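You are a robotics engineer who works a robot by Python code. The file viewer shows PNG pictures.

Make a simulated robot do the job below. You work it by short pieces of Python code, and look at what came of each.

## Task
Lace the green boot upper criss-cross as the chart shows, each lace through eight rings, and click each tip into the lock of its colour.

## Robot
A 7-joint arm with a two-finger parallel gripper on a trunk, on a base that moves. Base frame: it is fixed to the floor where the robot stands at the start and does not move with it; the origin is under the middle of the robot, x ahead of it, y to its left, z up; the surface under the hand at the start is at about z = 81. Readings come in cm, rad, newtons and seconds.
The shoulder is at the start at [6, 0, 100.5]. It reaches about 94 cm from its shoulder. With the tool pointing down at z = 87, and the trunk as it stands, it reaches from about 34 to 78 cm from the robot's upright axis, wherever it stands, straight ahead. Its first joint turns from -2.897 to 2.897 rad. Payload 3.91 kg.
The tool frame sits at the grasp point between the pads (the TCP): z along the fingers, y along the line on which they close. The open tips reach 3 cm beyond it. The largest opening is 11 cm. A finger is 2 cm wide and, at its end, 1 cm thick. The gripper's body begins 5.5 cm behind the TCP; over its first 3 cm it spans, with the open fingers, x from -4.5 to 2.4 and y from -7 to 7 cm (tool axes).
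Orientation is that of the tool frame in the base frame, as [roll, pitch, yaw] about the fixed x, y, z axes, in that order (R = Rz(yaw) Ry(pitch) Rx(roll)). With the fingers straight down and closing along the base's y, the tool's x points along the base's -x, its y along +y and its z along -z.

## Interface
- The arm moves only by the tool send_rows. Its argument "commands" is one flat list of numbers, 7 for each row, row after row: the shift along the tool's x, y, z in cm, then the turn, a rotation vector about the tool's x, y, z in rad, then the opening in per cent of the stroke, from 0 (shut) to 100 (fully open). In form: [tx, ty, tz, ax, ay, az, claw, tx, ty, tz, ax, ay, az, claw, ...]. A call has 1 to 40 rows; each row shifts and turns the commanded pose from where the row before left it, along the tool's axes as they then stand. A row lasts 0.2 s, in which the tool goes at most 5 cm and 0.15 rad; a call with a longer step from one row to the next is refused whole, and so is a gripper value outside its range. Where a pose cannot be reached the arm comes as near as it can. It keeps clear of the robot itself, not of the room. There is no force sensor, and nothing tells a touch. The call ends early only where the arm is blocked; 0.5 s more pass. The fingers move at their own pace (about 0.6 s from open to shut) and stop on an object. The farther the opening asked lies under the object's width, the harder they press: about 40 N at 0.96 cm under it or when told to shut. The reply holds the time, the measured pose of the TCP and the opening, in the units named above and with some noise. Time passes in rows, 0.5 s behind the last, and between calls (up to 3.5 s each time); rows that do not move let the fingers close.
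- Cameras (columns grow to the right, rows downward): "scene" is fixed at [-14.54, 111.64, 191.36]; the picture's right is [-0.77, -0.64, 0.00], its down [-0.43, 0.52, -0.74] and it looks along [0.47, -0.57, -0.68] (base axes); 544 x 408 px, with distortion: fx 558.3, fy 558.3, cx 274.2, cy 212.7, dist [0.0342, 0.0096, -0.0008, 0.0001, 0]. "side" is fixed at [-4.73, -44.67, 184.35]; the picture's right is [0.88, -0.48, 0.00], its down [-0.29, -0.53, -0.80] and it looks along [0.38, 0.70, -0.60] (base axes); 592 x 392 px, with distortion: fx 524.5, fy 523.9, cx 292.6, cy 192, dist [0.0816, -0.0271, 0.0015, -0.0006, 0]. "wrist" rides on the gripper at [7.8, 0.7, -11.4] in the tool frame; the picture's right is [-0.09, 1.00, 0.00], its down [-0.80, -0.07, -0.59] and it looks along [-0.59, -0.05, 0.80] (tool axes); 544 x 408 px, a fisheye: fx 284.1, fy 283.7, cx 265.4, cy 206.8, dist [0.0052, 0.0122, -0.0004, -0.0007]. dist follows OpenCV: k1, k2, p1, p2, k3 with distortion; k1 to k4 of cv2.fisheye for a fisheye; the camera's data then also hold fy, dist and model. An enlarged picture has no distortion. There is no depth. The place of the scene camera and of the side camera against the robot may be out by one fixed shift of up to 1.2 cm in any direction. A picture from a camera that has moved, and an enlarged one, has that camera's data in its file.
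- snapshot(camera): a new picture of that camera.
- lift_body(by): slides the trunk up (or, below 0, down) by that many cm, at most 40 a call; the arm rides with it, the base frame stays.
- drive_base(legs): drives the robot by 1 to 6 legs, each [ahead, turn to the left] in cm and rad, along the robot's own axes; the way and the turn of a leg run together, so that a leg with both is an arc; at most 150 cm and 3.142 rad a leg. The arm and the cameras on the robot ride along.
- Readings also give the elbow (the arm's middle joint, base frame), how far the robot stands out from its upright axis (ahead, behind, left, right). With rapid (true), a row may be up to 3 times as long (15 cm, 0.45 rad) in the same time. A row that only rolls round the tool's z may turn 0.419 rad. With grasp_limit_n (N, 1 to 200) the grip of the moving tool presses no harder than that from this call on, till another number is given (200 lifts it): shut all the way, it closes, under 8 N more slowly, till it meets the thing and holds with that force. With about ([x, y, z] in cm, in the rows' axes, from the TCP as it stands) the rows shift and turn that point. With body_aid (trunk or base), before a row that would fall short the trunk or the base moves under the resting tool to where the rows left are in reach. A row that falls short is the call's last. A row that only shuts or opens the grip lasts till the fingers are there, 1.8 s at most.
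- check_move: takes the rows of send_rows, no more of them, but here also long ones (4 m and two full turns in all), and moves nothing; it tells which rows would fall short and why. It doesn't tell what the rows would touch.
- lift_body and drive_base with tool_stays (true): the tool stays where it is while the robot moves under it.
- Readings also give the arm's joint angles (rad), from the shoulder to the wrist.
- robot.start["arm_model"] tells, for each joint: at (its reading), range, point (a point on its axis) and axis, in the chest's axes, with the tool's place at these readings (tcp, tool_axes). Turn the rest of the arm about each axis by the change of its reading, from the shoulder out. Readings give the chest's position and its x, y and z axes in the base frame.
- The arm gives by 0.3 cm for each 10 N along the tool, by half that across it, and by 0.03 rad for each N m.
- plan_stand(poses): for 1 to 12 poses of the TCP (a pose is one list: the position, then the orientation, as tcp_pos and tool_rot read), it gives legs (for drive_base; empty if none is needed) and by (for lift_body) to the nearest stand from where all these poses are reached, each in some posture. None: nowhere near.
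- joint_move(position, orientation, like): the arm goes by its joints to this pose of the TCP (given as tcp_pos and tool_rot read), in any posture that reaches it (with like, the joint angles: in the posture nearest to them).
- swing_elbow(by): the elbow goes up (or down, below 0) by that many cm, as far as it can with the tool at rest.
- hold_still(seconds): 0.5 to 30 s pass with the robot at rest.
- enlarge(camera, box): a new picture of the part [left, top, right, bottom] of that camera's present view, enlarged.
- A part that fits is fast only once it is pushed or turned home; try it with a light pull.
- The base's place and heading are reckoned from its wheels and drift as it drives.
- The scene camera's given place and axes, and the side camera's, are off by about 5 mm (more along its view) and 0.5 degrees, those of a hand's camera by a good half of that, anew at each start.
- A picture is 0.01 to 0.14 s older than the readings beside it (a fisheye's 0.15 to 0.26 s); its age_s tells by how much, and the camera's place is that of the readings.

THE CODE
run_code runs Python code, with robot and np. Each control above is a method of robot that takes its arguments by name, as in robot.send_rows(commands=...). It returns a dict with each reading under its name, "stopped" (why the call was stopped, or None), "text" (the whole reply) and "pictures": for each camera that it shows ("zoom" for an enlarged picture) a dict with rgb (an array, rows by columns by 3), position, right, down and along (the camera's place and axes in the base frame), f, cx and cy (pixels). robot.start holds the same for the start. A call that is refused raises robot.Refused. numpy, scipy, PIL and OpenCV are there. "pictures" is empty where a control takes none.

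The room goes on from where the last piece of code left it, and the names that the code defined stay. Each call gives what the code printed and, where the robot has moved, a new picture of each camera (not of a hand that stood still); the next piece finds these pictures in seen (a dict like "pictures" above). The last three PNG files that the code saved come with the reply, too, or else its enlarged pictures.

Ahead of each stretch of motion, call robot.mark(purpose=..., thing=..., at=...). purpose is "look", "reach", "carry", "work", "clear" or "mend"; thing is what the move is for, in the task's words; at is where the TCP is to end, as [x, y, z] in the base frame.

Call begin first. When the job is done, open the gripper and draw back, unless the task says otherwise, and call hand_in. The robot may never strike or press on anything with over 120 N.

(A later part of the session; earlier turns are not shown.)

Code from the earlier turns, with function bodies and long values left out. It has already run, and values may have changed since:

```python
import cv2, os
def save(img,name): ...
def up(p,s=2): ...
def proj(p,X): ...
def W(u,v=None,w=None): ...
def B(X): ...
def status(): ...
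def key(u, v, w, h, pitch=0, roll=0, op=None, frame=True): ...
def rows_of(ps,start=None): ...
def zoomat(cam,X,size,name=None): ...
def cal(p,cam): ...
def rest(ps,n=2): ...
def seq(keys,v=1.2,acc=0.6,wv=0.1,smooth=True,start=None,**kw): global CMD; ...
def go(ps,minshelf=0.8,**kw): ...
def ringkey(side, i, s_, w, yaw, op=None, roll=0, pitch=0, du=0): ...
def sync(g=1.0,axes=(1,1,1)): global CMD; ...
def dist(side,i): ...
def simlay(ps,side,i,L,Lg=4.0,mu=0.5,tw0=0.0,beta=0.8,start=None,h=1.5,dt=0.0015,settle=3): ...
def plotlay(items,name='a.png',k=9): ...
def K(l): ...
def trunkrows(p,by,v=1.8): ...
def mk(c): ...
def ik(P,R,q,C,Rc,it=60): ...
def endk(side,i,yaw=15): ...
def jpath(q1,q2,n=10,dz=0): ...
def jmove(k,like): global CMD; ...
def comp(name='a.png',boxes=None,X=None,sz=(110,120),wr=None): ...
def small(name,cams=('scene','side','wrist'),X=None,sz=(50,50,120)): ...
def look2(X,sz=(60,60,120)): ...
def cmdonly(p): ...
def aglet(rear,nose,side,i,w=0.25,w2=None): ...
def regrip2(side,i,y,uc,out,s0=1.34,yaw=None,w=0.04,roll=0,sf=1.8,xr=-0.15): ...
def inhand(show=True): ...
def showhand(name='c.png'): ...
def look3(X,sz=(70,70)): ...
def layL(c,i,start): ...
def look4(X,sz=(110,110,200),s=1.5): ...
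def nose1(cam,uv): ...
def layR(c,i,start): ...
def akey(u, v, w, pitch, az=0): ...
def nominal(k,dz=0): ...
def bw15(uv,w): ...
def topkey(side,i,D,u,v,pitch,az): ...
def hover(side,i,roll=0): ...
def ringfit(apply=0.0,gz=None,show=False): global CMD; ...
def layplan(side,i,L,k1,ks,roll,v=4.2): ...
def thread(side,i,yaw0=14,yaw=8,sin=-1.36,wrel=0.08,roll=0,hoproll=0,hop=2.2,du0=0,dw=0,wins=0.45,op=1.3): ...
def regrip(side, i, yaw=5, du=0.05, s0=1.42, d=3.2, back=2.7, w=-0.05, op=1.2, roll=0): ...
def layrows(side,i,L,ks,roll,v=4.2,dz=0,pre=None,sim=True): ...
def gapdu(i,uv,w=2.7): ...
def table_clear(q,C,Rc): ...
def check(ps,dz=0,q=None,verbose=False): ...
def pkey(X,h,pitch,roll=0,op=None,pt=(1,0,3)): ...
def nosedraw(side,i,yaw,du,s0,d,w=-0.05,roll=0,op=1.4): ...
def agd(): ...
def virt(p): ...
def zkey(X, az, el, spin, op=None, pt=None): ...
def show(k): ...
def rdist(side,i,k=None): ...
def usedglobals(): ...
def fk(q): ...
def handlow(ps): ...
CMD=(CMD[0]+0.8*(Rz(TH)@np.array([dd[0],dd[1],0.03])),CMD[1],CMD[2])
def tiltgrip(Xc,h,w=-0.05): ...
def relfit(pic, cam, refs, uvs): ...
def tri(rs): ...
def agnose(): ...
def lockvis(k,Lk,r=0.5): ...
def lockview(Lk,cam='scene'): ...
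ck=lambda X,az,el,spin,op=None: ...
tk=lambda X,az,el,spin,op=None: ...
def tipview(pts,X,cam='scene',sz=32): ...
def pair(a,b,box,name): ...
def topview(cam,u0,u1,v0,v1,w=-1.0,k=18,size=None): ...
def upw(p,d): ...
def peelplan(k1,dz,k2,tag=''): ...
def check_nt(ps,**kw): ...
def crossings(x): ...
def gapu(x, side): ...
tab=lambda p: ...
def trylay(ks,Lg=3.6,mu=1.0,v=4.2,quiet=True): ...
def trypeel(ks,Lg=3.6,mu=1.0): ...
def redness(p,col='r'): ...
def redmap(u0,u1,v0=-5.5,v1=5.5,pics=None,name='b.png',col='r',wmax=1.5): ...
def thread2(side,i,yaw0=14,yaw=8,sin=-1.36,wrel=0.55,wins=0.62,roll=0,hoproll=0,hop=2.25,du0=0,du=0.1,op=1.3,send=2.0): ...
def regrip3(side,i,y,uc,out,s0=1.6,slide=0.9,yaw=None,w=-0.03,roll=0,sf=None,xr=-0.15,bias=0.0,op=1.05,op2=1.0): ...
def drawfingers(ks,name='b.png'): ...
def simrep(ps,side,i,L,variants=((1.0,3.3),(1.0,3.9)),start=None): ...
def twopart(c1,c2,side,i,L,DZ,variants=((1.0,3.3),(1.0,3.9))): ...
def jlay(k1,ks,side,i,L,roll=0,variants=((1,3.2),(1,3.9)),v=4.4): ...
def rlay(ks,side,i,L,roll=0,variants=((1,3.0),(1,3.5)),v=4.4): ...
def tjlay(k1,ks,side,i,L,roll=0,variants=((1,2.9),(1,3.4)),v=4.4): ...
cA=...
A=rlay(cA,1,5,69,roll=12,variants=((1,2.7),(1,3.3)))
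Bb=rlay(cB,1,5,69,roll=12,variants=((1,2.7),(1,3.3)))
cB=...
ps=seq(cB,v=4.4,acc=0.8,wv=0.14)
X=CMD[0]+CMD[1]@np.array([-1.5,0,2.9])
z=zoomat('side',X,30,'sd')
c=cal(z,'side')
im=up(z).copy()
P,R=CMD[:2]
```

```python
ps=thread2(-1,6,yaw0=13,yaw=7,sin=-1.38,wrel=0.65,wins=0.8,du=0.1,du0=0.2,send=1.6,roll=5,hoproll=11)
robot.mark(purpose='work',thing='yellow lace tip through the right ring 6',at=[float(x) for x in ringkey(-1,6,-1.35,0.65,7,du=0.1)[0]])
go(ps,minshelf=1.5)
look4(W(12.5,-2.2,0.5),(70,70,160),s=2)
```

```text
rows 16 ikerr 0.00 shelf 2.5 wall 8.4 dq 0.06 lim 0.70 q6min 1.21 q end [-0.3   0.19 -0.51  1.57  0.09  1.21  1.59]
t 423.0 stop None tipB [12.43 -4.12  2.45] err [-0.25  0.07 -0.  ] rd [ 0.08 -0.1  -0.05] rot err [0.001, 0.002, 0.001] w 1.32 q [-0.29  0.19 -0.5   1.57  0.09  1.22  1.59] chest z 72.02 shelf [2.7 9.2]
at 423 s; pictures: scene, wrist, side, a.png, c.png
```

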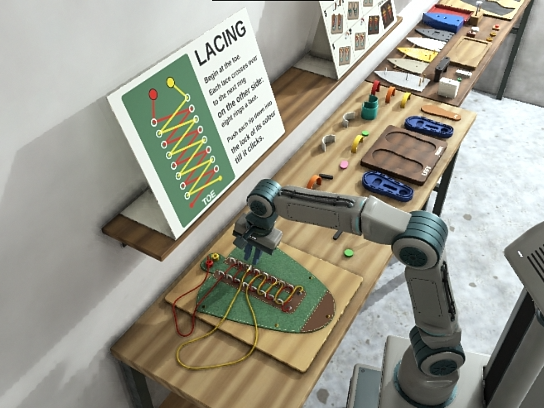

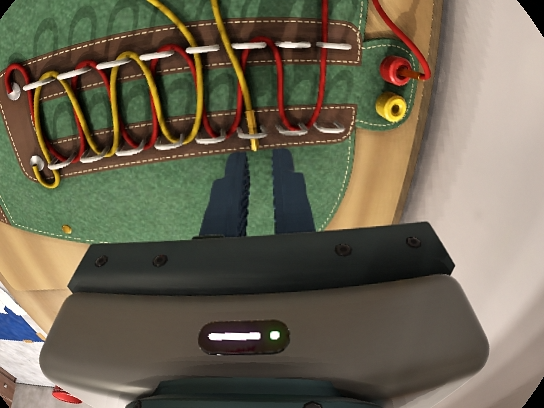

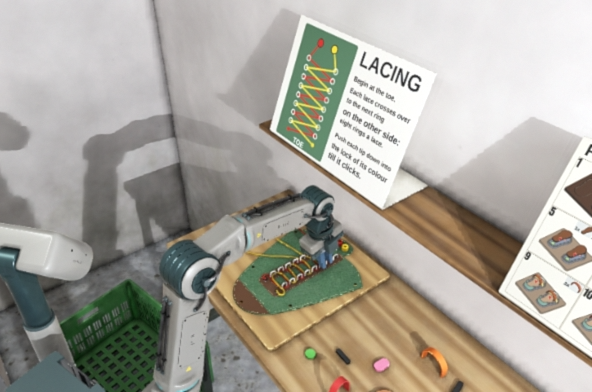

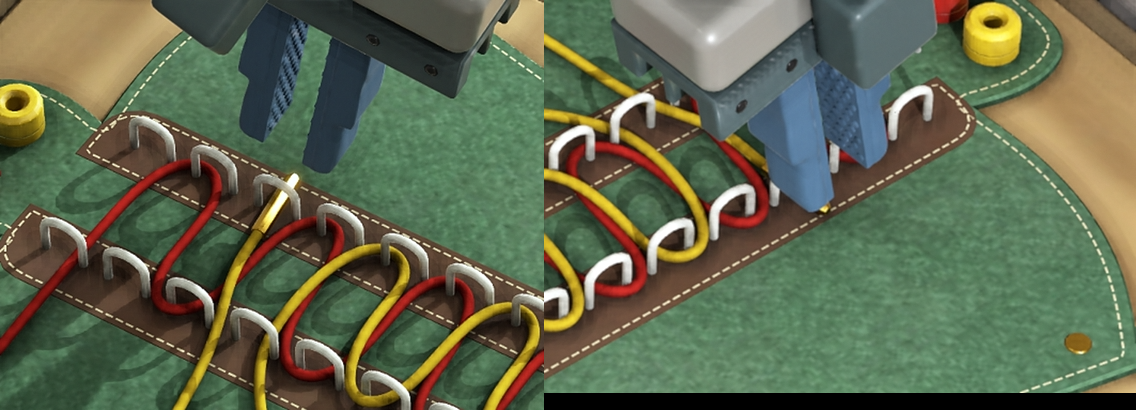

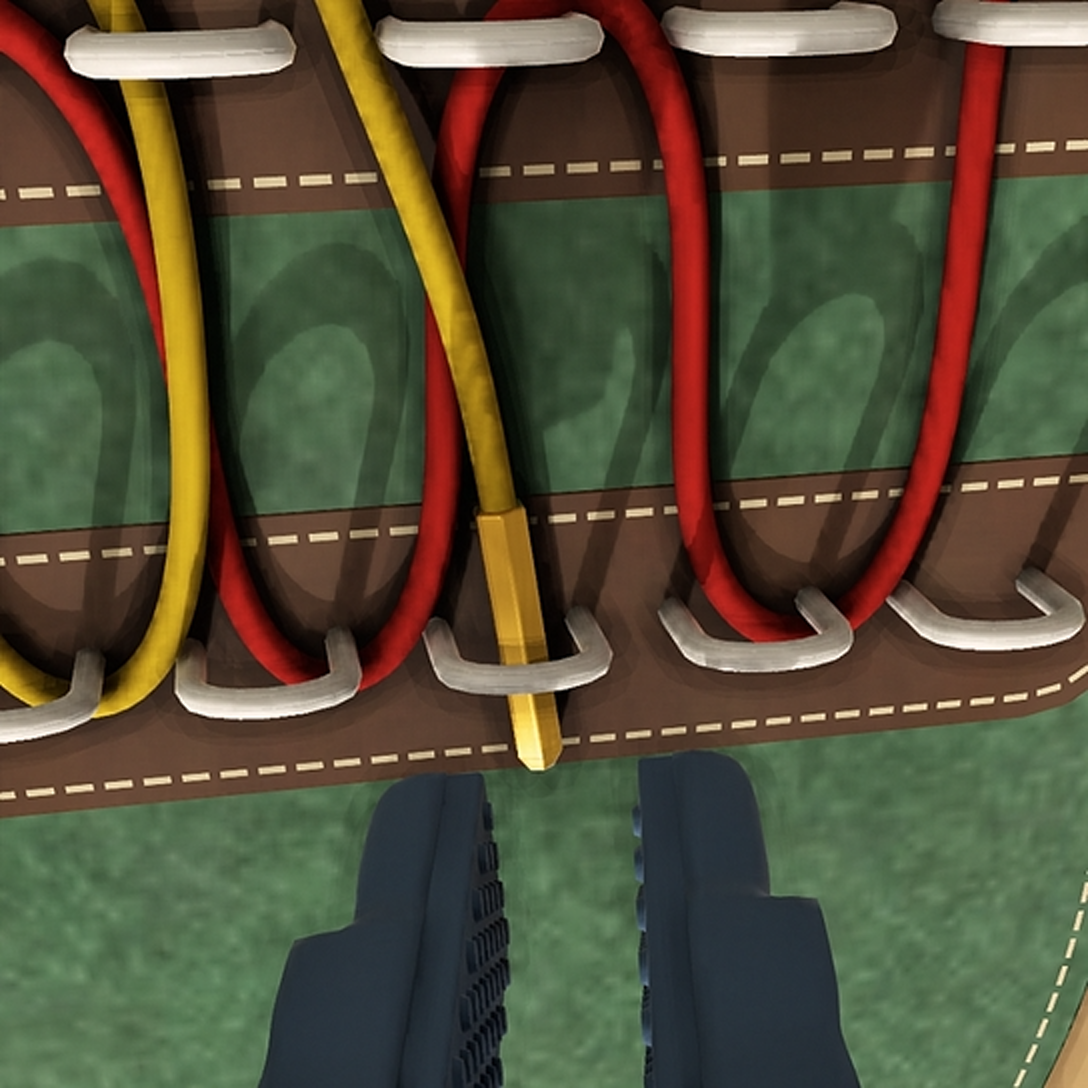

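```python
ringfit(apply=0.8); y,uc,out=aglet((501,511),(541,768),-1,6)
ps=regrip3(-1,6,y,uc,out,s0=1.41,slide=0,sf=1.8,xr=-0.38,op=1.15,yaw=min(y,4),w=-0.15,roll=6)
assert out>1.15
robot.mark(purpose='work',thing='yellow lace tip: draw it out of the right ring 6',at=[float(x) for x in ps[-1][0]])
go(ps,minshelf=1.5); showhand()
```

```text
hand offset [-0.01  0.11 -0.11] score 0.84 n 228 readings [-0.08 -0.02 -0.03]
rear [12.46 -1.35  0.25] nose [12.75 -4.1   0.25] len 2.77 yaw 6.0 du 0.12 out 1.51
rows 19 ikerr 0.00 shelf 2.8 wall 7.2 dq 0.07 lim 0.61 q6min 1.24 q end [-0.23  0.32 -0.5   1.47  0.15  1.39  1.53]
t 428.4 stop None tipB [12.7  -4.5   0.16] err [-0.05 -0.1   0.31] rd [-0.09 -0.18  0.29] rot err [-0.002, -0.002, -0.001] w 0.44 q [-0.23  0.32 -0.49  1.46  0.15  1.4   1.53] chest z 72.02 shelf [3.1 7.4]
at 428 s; pictures: scene, wrist, side, c.png
```

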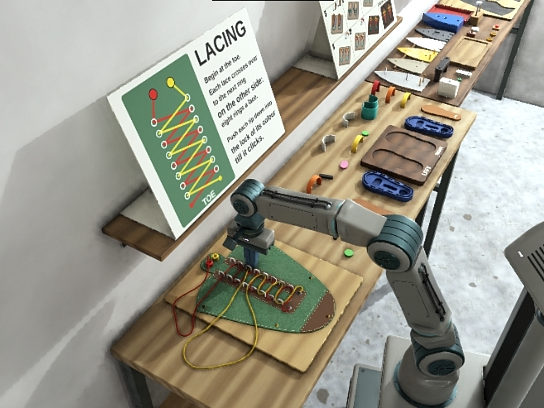

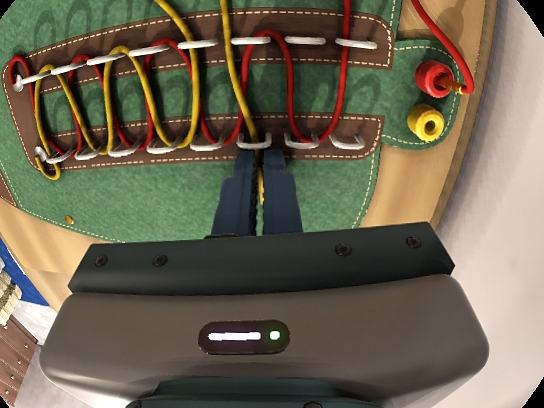

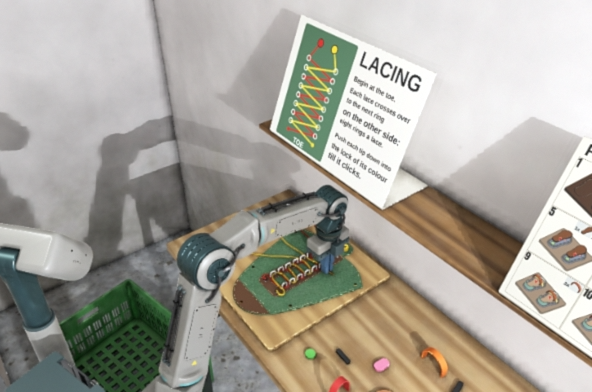

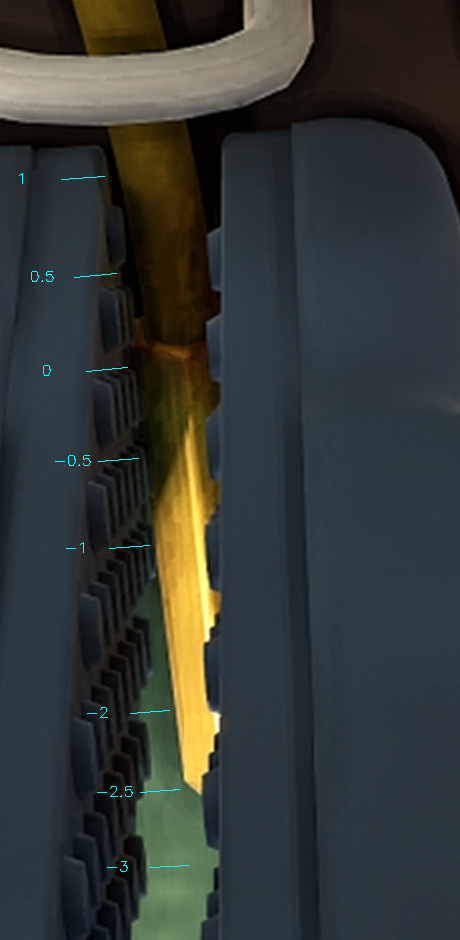

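```python
sync(0.5,(0,0,1))
ks=K([(12.7,-8,1.0,-85,5,7),(9.8,-14,5,-75,15,10),(4.5,-18,17,-50,32)])+[akey(1,-15,38,60,0),topkey(-1,6,60.6,-3.5,-8,92,0)]
ps=seq(ks,v=4.6,acc=0.7,wv=0.14,v1=0.5); res,q=check(ps); print(robot.check_move(commands=rows_of(ps))['text'][:300])
robot.mark(purpose='work',thing='yellow lace: pull it through the right ring 6',at=[float(x) for x in ps[-1][0]])
go(rest(ps,1),minshelf=2); print(dist(-1,6),B(CMD[0]+3*CMD[1][:,2])); look3(W(10,0,0.5),(70,70))
```

```text
rows 23 ikerr 0.00 shelf 2.7 wall 7.6 dq 0.11 lim 0.60 q6min 1.01 q end [-0.74 -0.36 -0.28  0.94 -0.72  1.01  0.29]
every row is in reach
rows 24 ikerr 0.00 shelf 2.7 wall 7.6 dq 0.11 lim 0.60 q6min 1.01 q end [-0.74 -0.36 -0.28  0.94 -0.72  1.01  0.29]
t 434.1 stop None tipB [-3.55 -8.2  59.28] err [-0.05 -0.2  -0.22] rd [-0.01 -0.14 -0.15] rot err [0.002, 0.002, -0.004] w 0.44 q [-0.84 -0.38 -0.3   0.95 -0.82  1.03  0.33] chest z 72.04 shelf [30.5 38. ]
60.66083008072674 [-3.5  -8.   59.51]
at 435 s; pictures: scene, wrist, side, a.png
```

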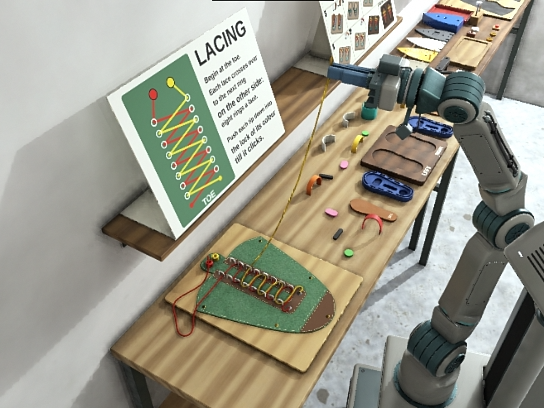

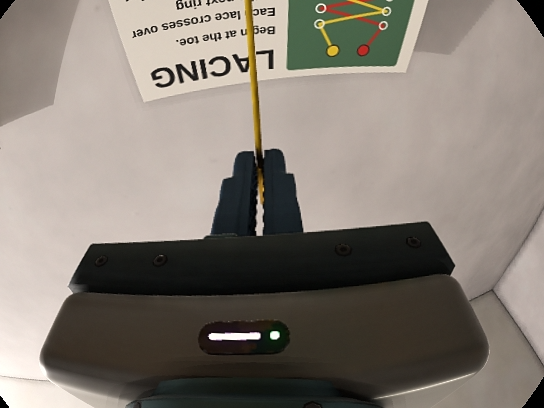

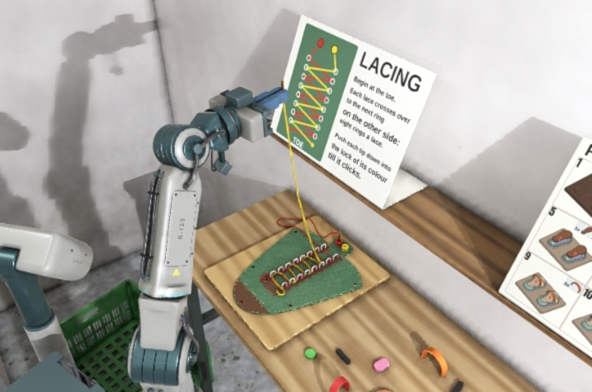

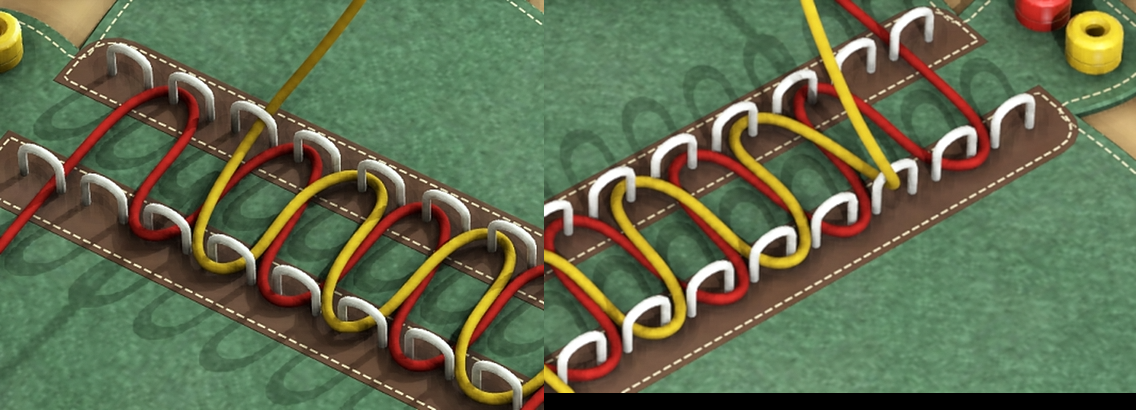

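```python
kA=akey(-2.5,-12.5,48,62,0); cA=[akey(6,-17,36,52,-2),key(10.3,-17.5,21,8,50),key(18,-16.5,9,25,41,-6),key(16,-13,5.8,52,16,-15),key(12.6,-8.5,4.3,72,4,-17)]
kB=akey(-1,-14,48,62,0); cB=[akey(7.5,-19.5,36,52,-4),key(10.3,-18.5,21,8,50),key(17,-16,9,25,41,-6),key(15.5,-12.7,5.8,52,16,-15),key(12.5,-8.5,4.3,72,4,-17)]
A=jlay(kA,cA,-1,6,62,roll=17,variants=((1,2.7),(1,3.3))); Bb=jlay(kB,cB,-1,6,62,roll=17,variants=((1,2.7),(1,3.3))); plotlay(A[1]+Bb[1],k=7)
```

```text
jm [ 0.3  -0.23  0.    0.87 -0.02  1.42  0.01] [[-4.0, -9.0, 58.0], [-4.0, -10.0, 54.0], [-3.0, -12.0, 49.0]]
rows 24 ikerr 0.00 shelf 1.9 wall 7.0 dq 0.19 lim 0.60 q6min 0.79 q end [-0.13  0.17 -0.16  1.58 -0.14  1.14 -0.98]
   cross 0 tw -0.33 gap [13.01 -2.6   1.82] ext u -2..16 v -20..0
   cross 0 tw -0.42 gap [13.29 -2.6   2.12] ext u -2..19 v -21..0
jm [ 0.3  -0.19  0.    0.84 -0.08  1.41  0.06] [[-4.0, -9.0, 58.0], [-3.0, -10.0, 54.0], [-1.0, -13.0, 49.0]]
rows 24 ikerr 0.00 shelf 2.4 wall 7.5 dq 0.22 lim 0.61 q6min 0.79 q end [-0.13  0.17 -0.17  1.58 -0.14  1.14 -0.98]
   cross 0 tw -0.29 gap [13.15 -2.6   1.87] ext u -0..15 v -22..0
   cross 0 tw -0.32 gap [12.92 -2.6   2.01] ext u -0..15 v -22..0
at 435 s; pictures: a.png
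```

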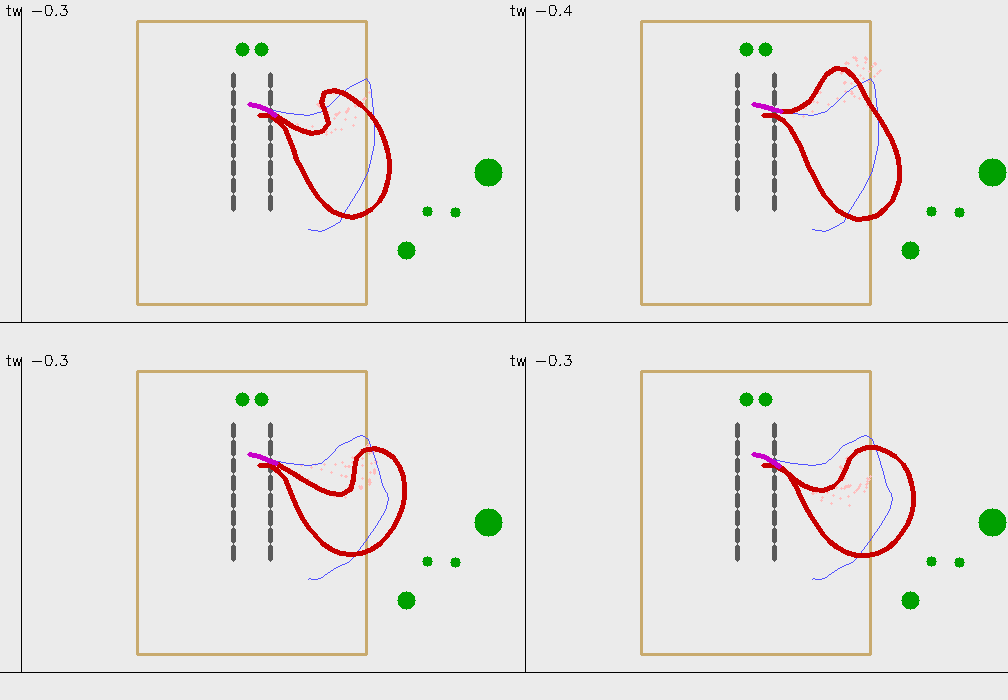

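```python
kA=akey(-2.5,-12.5,48,62,0); cA=[akey(5,-19.5,36,52,-4),key(10.3,-23,22,2,51),key(17.5,-21,9.5,22,43,-4),key(16,-14,5.8,52,17,-15),key(12.8,-8.5,4.3,72,4,-17)]
kB=akey(-2.5,-13.5,48,62,0); cB=[akey(5.5,-21,36,52,-5),key(10.3,-23,22,2,51),key(16,-19.5,10,22,43,-4),key(15.3,-13.5,5.8,52,17,-15),key(12.8,-8.5,4.3,72,4,-17)]
A=jlay(kA,cA,-1,6,62,roll=17,variants=((1,2.7),(1,3.3))); Bb=jlay(kB,cB,-1,6,62,roll=17,variants=((1,2.7),(1,3.3))); plotlay(A[1]+Bb[1],k=7)
```

```text
jm [ 0.3  -0.23  0.    0.87 -0.02  1.42  0.01] [[-4.0, -9.0, 58.0], [-4.0, -10.0, 54.0], [-3.0, -12.0, 49.0]]
rows 25 ikerr 0.00 shelf 2.1 wall 7.2 dq 0.20 lim 0.60 q6min 0.82 q end [-0.18  0.18 -0.22  1.58 -0.12  1.14 -0.99]
   cross 0 tw -0.37 gap [13.65 -2.6   2.03] ext u -2..15 v -23..0
   cross 0 tw -0.36 gap [13.57 -2.6   2.19] ext u -2..15 v -23..0
jm [ 0.3  -0.23  0.    0.87 -0.06  1.42  0.04] [[-4.0, -9.0, 58.0], [-4.0, -11.0, 54.0], [-3.0, -13.0, 49.0]]
rows 24 ikerr 0.00 shelf 2.7 wall 7.8 dq 0.23 lim 0.60 q6min 0.82 q end [-0.16  0.18 -0.21  1.58 -0.13  1.14 -0.99]
   cross 0 tw -0.37 gap [13.67 -2.6   2.04] ext u -1..16 v -24..0
   cross 0 tw -0.36 gap [13.58 -2.6   2.19] ext u -1..15 v -24..0
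at 435 s; pictures: a.png
```

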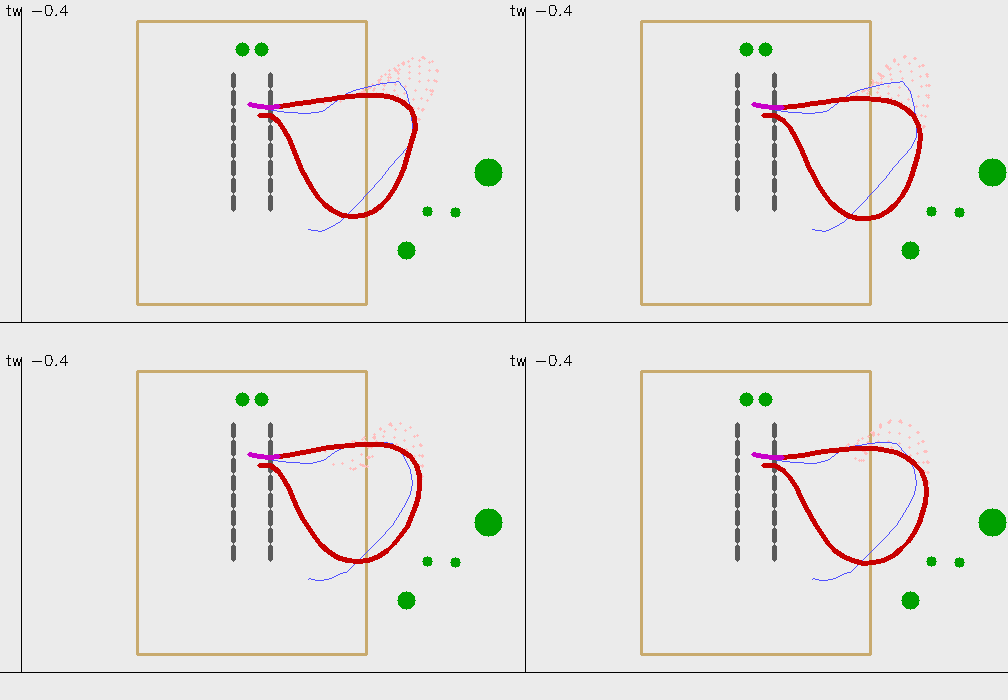

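```python
ks=cB+[hover(1,7,17)]
robot.mark(purpose='carry',thing='yellow lace tip to the left ring 7, laying the slack on the right',at=[float(x) for x in ks[-1][0]])
jmove(kB,nominal(kB))
go(rest(seq(ks,v=4.4,acc=0.8,wv=0.14),2),minshelf=2.2)
look4(W(14,-1.0,1.5),(80,80,170)); ringfit(apply=0.8)
```

```text
t 437.8 stop None tipB [ -2.56 -13.54  47.94] err [-0.06 -0.04 -0.07] rd [-0.06  0.14  0.02] rot err [-0.002, -0.002, -0.002] w 0.44 q [ 0.28 -0.22 -0.01  0.86 -0.07  1.42  0.04] chest z 72.0 shelf [27.2 34.8]
rows 26 ikerr 0.00 shelf 2.7 wall 7.8 dq 0.23 lim 0.60 q6min 0.82 q end [-0.18  0.18 -0.22  1.58 -0.12  1.14 -0.99]
t 443.6 stop None tipB [13.92 -1.05  2.55] err [ 0.13  0.1  -0.05] rd [-0.03 -0.   -0.11] rot err [-0.002, -0.002, 0.002] w 0.44 q [-0.17  0.18 -0.21  1.57 -0.12  1.14 -0.99] chest z 72.0 shelf [3.  8.3]
hand offset [ 0.03  0.05 -0.08] score 0.91 n 178 readings [ 0.05  0.05 -0.08]
at 444 s; pictures: scene, wrist, side, a.png, c.png
```

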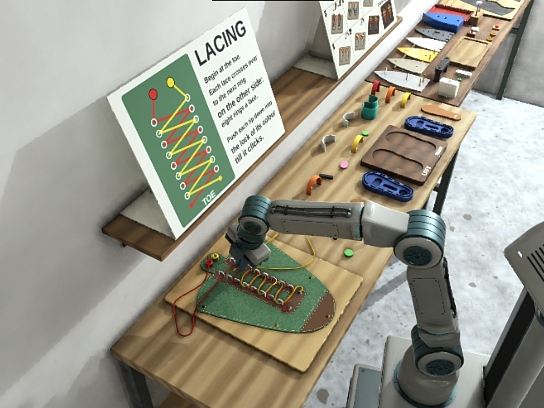

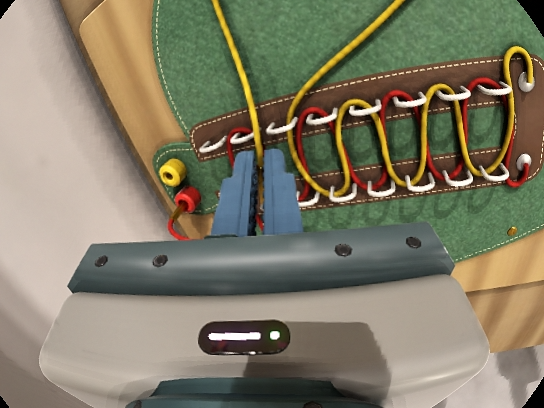

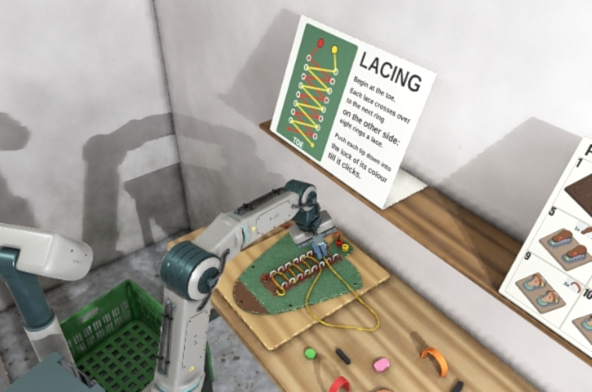

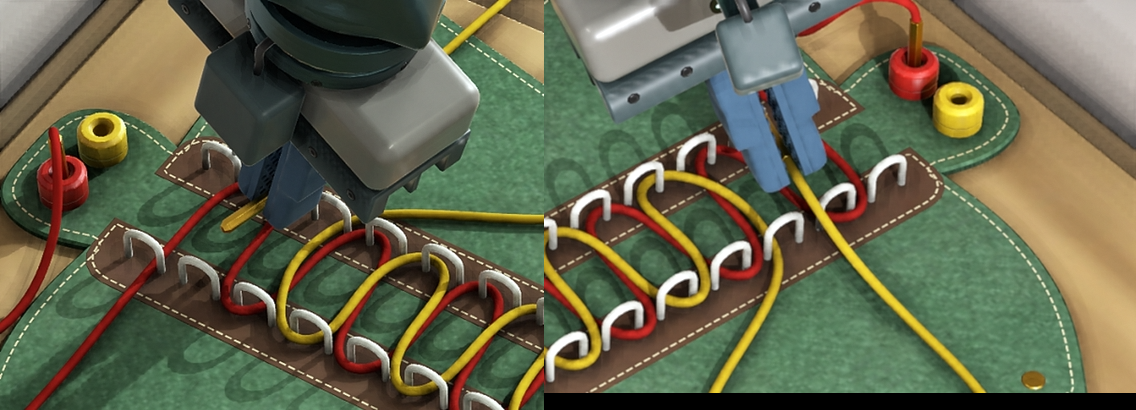

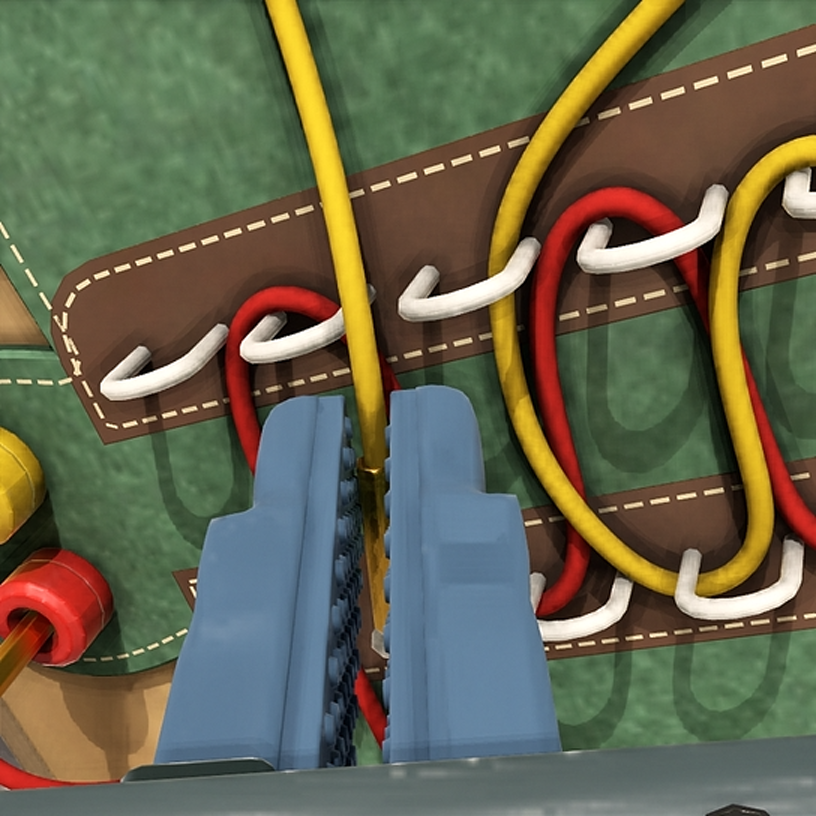

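```python
du0=gapdu(7,(357,315),w=2.5); nose1('scene',(224,228))
ps=thread2(1,7,yaw0=14,yaw=7,sin=-1.35,wrel=0.64,wins=0.7,du=0.1,du0=du0,send=1.6,roll=9,hoproll=17)
res,q=check(ps); print(res[:,1].round(1))
robot.mark(purpose='work',thing='yellow lace tip through the left ring 7',at=[float(x) for x in ringkey(1,7,-1.35,0.65,7,du=0.1)[0]])
go(ps,minshelf=1.5)
look4(W(15,2.2,0.5),(70,70,160),s=2)
```

```text
lace at [13.31 -3.02  2.5 ] du0 0.13
tool [-2.54  0.    3.03] boot [14.53  1.33  2.51]
rows 16 ikerr 0.00 shelf 2.3 wall 6.5 dq 0.07 lim 0.75 q6min 1.14 q end [-0.19  0.24 -0.16  1.49 -0.09  1.14 -1.14]
[2.7 2.4 2.7 2.7 2.7 2.7 2.7 2.7 2.9 2.6 2.4 2.3 2.3 2.3 2.3 2.3]
rows 16 ikerr 0.00 shelf 2.3 wall 6.5 dq 0.07 lim 0.75 q6min 1.14 q end [-0.19  0.24 -0.16  1.49 -0.09  1.14 -1.14]
t 447.1 stop None tipB [15.28  4.09  2.64] err [ 0.09 -0.09  0.02] rd [-0.07  0.02  0.02] rot err [0.002, 0.005, -0.001] w 1.28 q [-0.18  0.24 -0.15  1.49 -0.09  1.15 -1.13] chest z 72.0 shelf [2.2 7.7]
at 447 s; pictures: scene, wrist, side, a.png, c.png
```

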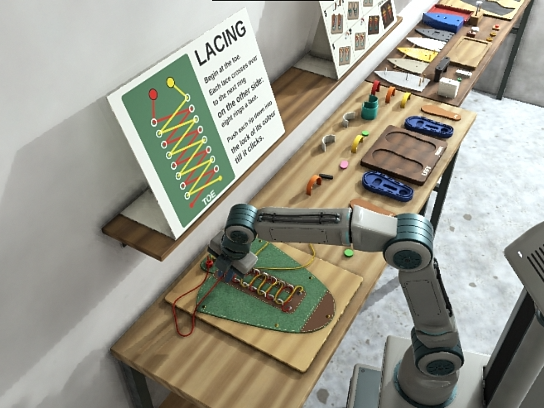

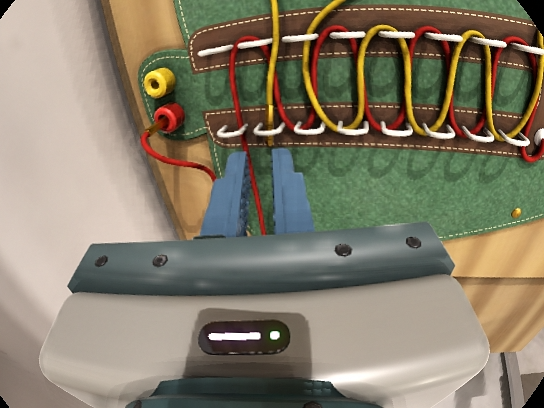

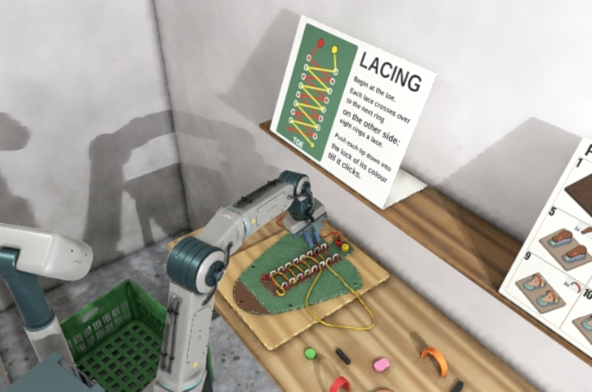

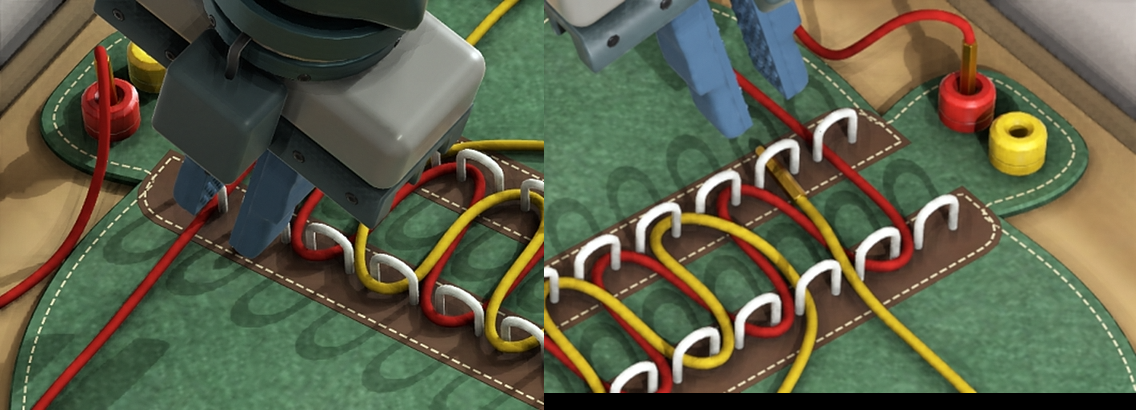

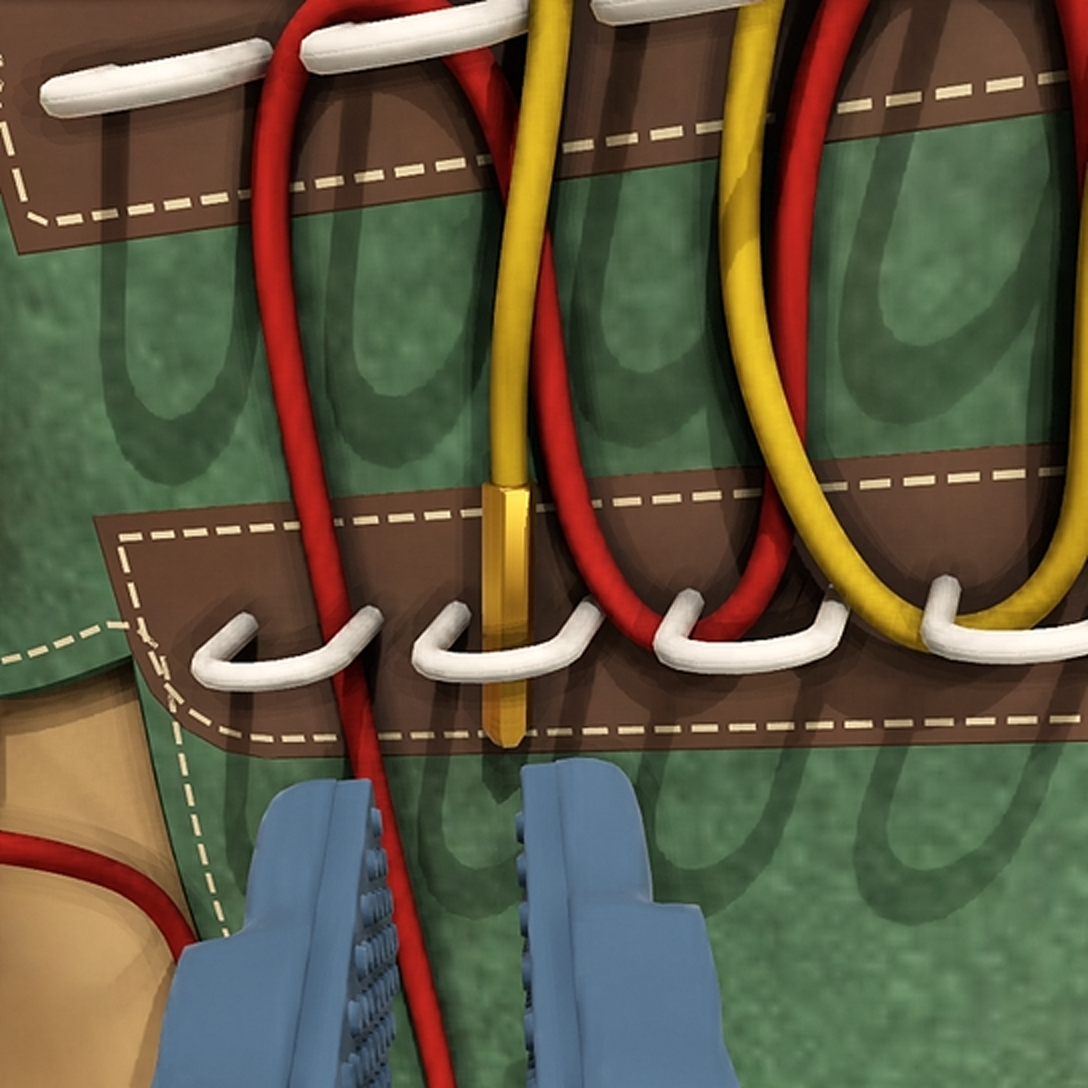

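```python
import inspect
status()
d=ringfit(apply=0.8)
y,uc,out=aglet((507,486),(506,745),1,7)
ps=regrip3(1,7,y,uc,out,s0=1.39,slide=0,sf=1.8,xr=-0.38,op=1.05,yaw=1,w=0.0,roll=11)
j=[n for n,p in enumerate(ps) if p[2]==0][0]
drawfingers([ps[j-1],ps[-4]])
check(ps)
```

```text
t 447.1 stop None tipB [15.28  4.09  2.64] err [ 0.09 -0.09  0.02] rd [-0.07  0.02  0.02] rot err [0.002, 0.005, -0.001] w 1.28 q [-0.18  0.24 -0.15  1.49 -0.09  1.15 -1.13] chest z 72.0 shelf [2.2 7.7]
hand offset [-0.01 -0.02 -0.  ] score 0.96 n 195 readings [ 0.01 -0.04  0.02]
rear [14.88  1.29  0.25] nose [15.31  4.03  0.25] len 2.77 yaw 8.9 du 0.12 out 1.43
rows 20 ikerr 0.00 shelf 2.4 wall 5.1 dq 0.10 lim 0.54 q6min 1.16 q end [-0.09  0.42 -0.12  1.27  0.05  1.45 -1.28]
at 447 s; pictures: b.png
```

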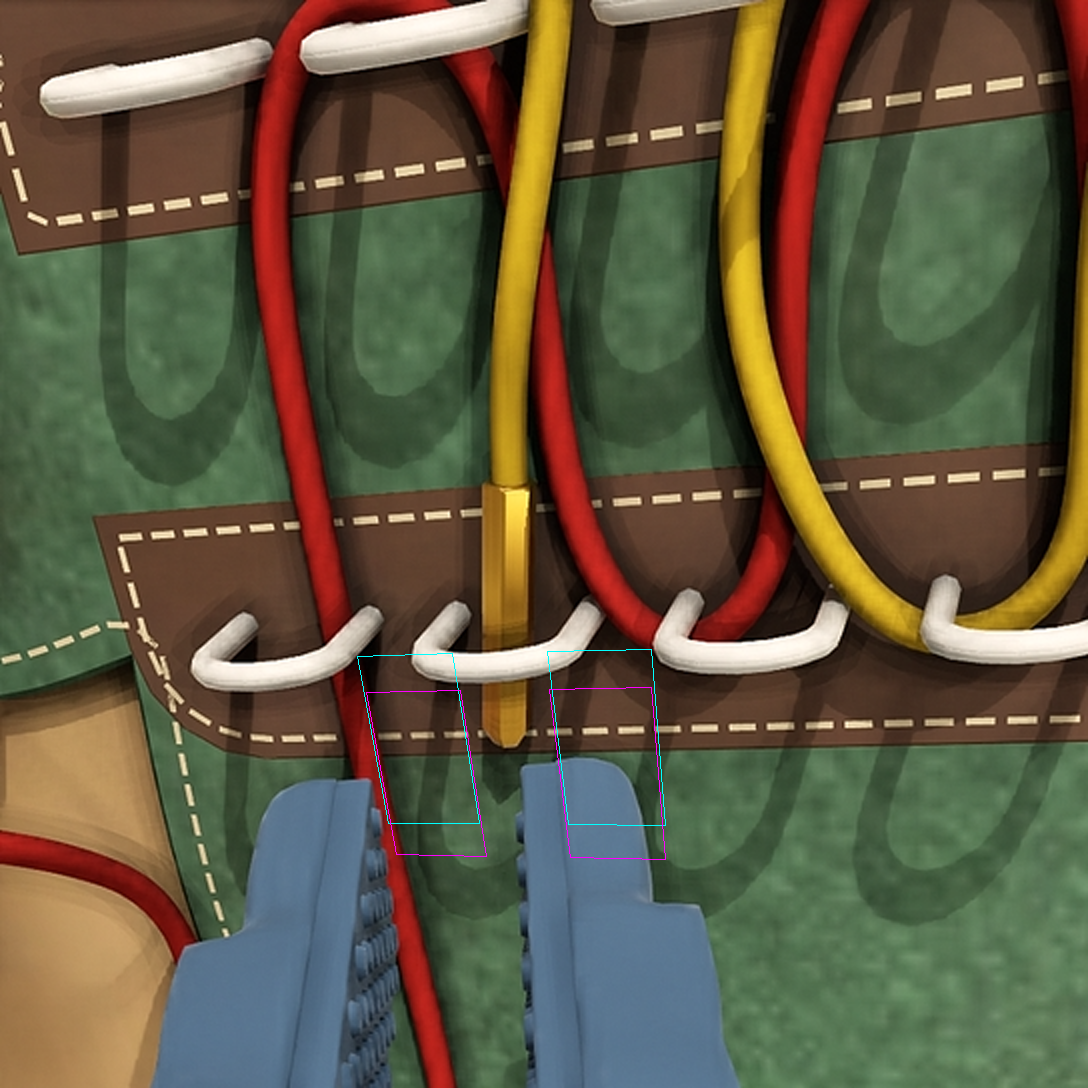

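```python
ps=regrip3(1,7,y,uc,out,s0=1.39,slide=0,sf=1.8,xr=-0.38,op=0.97,op2=0.97,yaw=1,w=0.0,roll=11,bias=-0.05)
robot.mark(purpose='reach',thing='yellow lace tip outside ring 7 (left)',at=[float(x) for x in ps[-1][0]])
go(ps)
showhand()
```

```text
rows 20 ikerr 0.00 shelf 2.4 wall 5.2 dq 0.10 lim 0.54 q6min 1.16 q end [-0.09  0.42 -0.12  1.27  0.05  1.45 -1.28]
t 452.8 stop None tipB [15.25  4.41  0.18] err [0.05 0.02 0.18] rd [-0.06  0.08  0.09] rot err [0.002, -0.0, 0.003] w 0.45 q [-0.09  0.42 -0.11  1.27  0.04  1.46 -1.27] chest z 72.0 shelf [2.7 5.1]
at 453 s; pictures: scene, wrist, side, c.png
```

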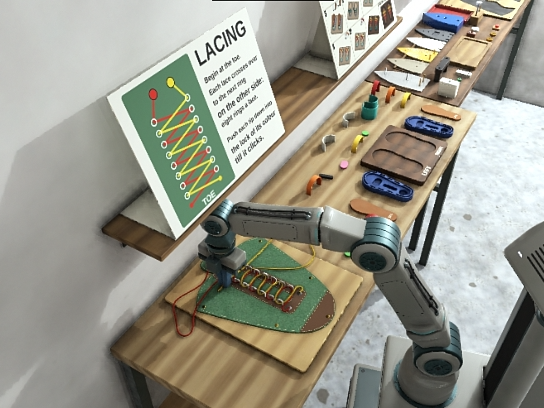

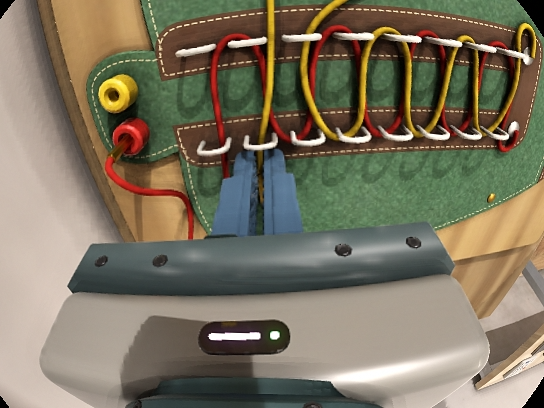

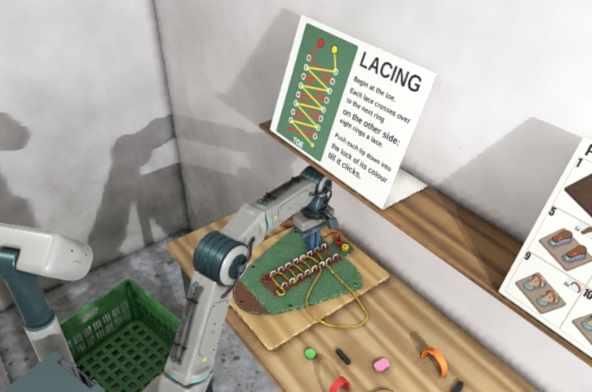

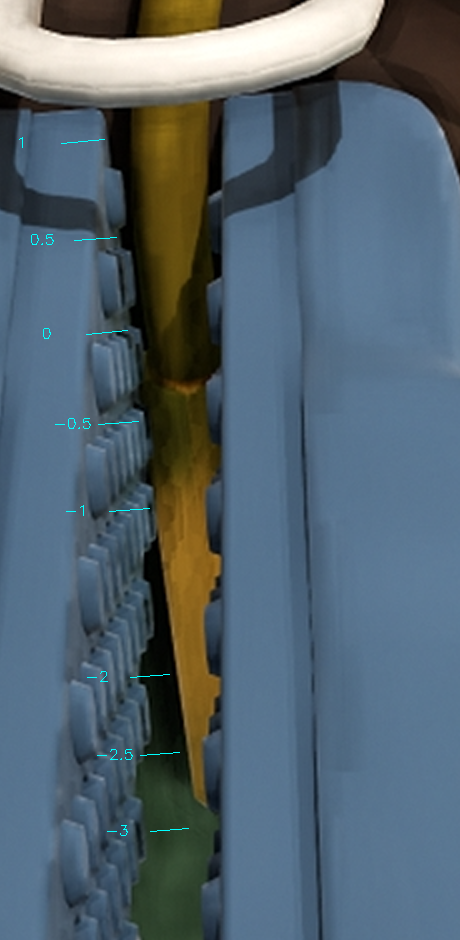

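```python
D=53.5
ks=K([(15.1,8,1.1,85,5,-5),(13,14.5,4.5,80,17,-12),(8,21,13,68,31,-8)])+[akey(1.5,23,27,50,38),akey(-2.5,20.5,39,66,36),topkey(1,7,D,-4,17,80,34)]
ps=seq(ks,v=4.6,acc=0.7,v1=0.5)
res,q=check(ps)
print(B(ks[-1][0]+3*ks[-1][1][:,2]))
print(np.round(res[:,1],1))
```

```text
rows 22 ikerr 0.00 shelf 1.8 wall 5.3 dq 0.11 lim 0.57 q6min 0.87 q end [-0.35 -0.22 -0.03  1.12  0.31  0.87 -0.26]
[-4.   17.   49.21]
[ 2.8  2.8  2.5  2.1  1.8  1.9  2.5  3.5  3.7  2.3  4.1  4.1  6.5  9.4 12.6 15.5 17.6 19.2 20.4 21.2 21.7 22. ]
at 453 s; pictures: none, as the robot has not moved
```

```python
ks=K([(15.1,8,1.1,85,5,-6),(12.5,14.5,4.2,80,17,-14),(7.3,21,12.5,68,31,-9)])+[akey(1.2,23,27,50,38),akey(-2.5,20.5,39,66,36),topkey(1,7,D,-4,17,80,34)]
ps=seq(ks,v=4.6,acc=0.7,v1=0.5)
robot.mark(purpose='work',thing='pull yellow lace through ring 7 (left)',at=[float(x) for x in ps[-1][0]])
go(ps)
print(dist(1,7))
look4((13,0,1),(80,80,170))
```

```text
rows 22 ikerr 0.00 shelf 2.1 wall 5.3 dq 0.11 lim 0.57 q6min 0.87 q end [-0.35 -0.22 -0.03  1.12  0.31  0.87 -0.26]
t 457.8 stop None tipB [-4.02 17.07 49.3 ] err [-0.02  0.07  0.09] rd [-0.24  0.06  0.05] rot err [0.003, -0.001, 0.0] w 0.45 q [-0.31 -0.22 -0.01  1.12  0.33  0.87 -0.26] chest z 72.0 shelf [22.1 31.2]
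53.546481653997056
at 459 s; pictures: scene, wrist, side, a.png, c.png
```

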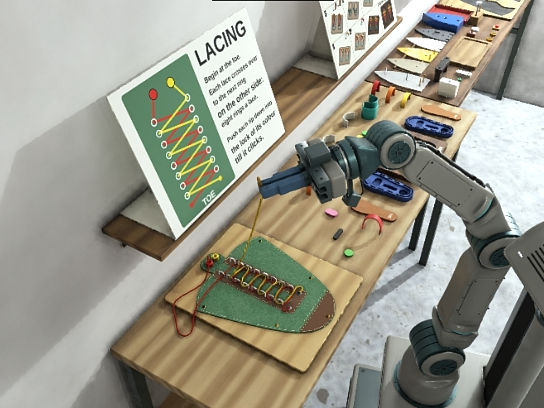

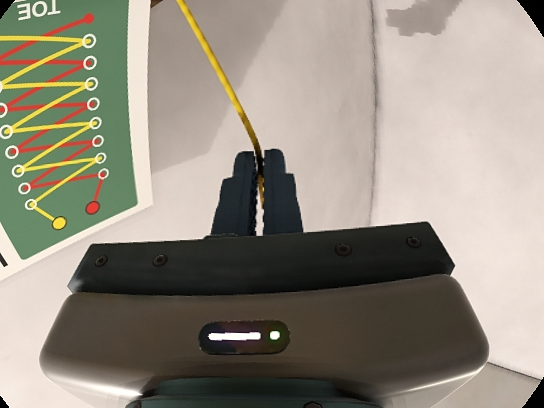

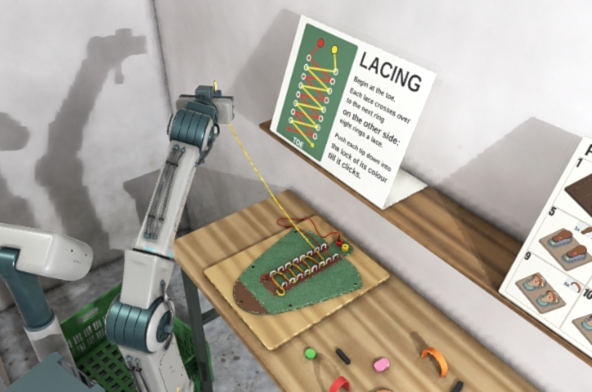

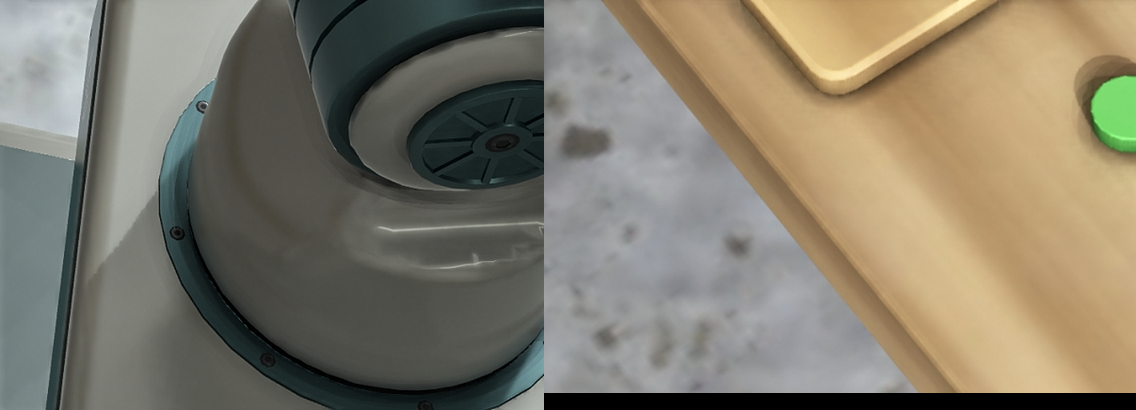

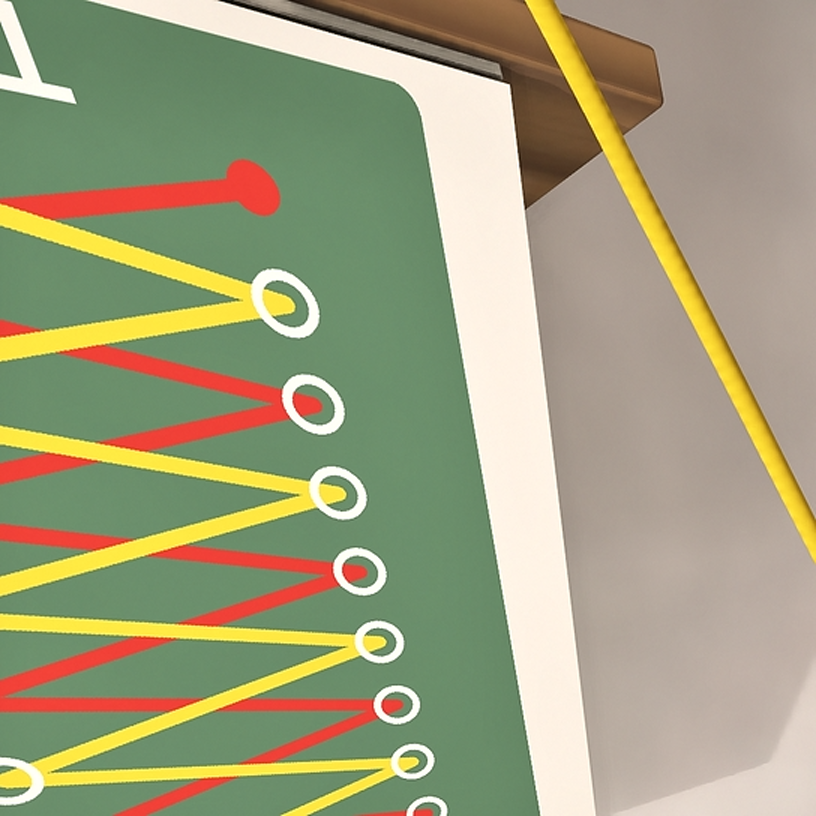

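```python
look4(W(13,0,1),(80,80,170))
```

```text
at 459 s; pictures: a.png, c.png
```

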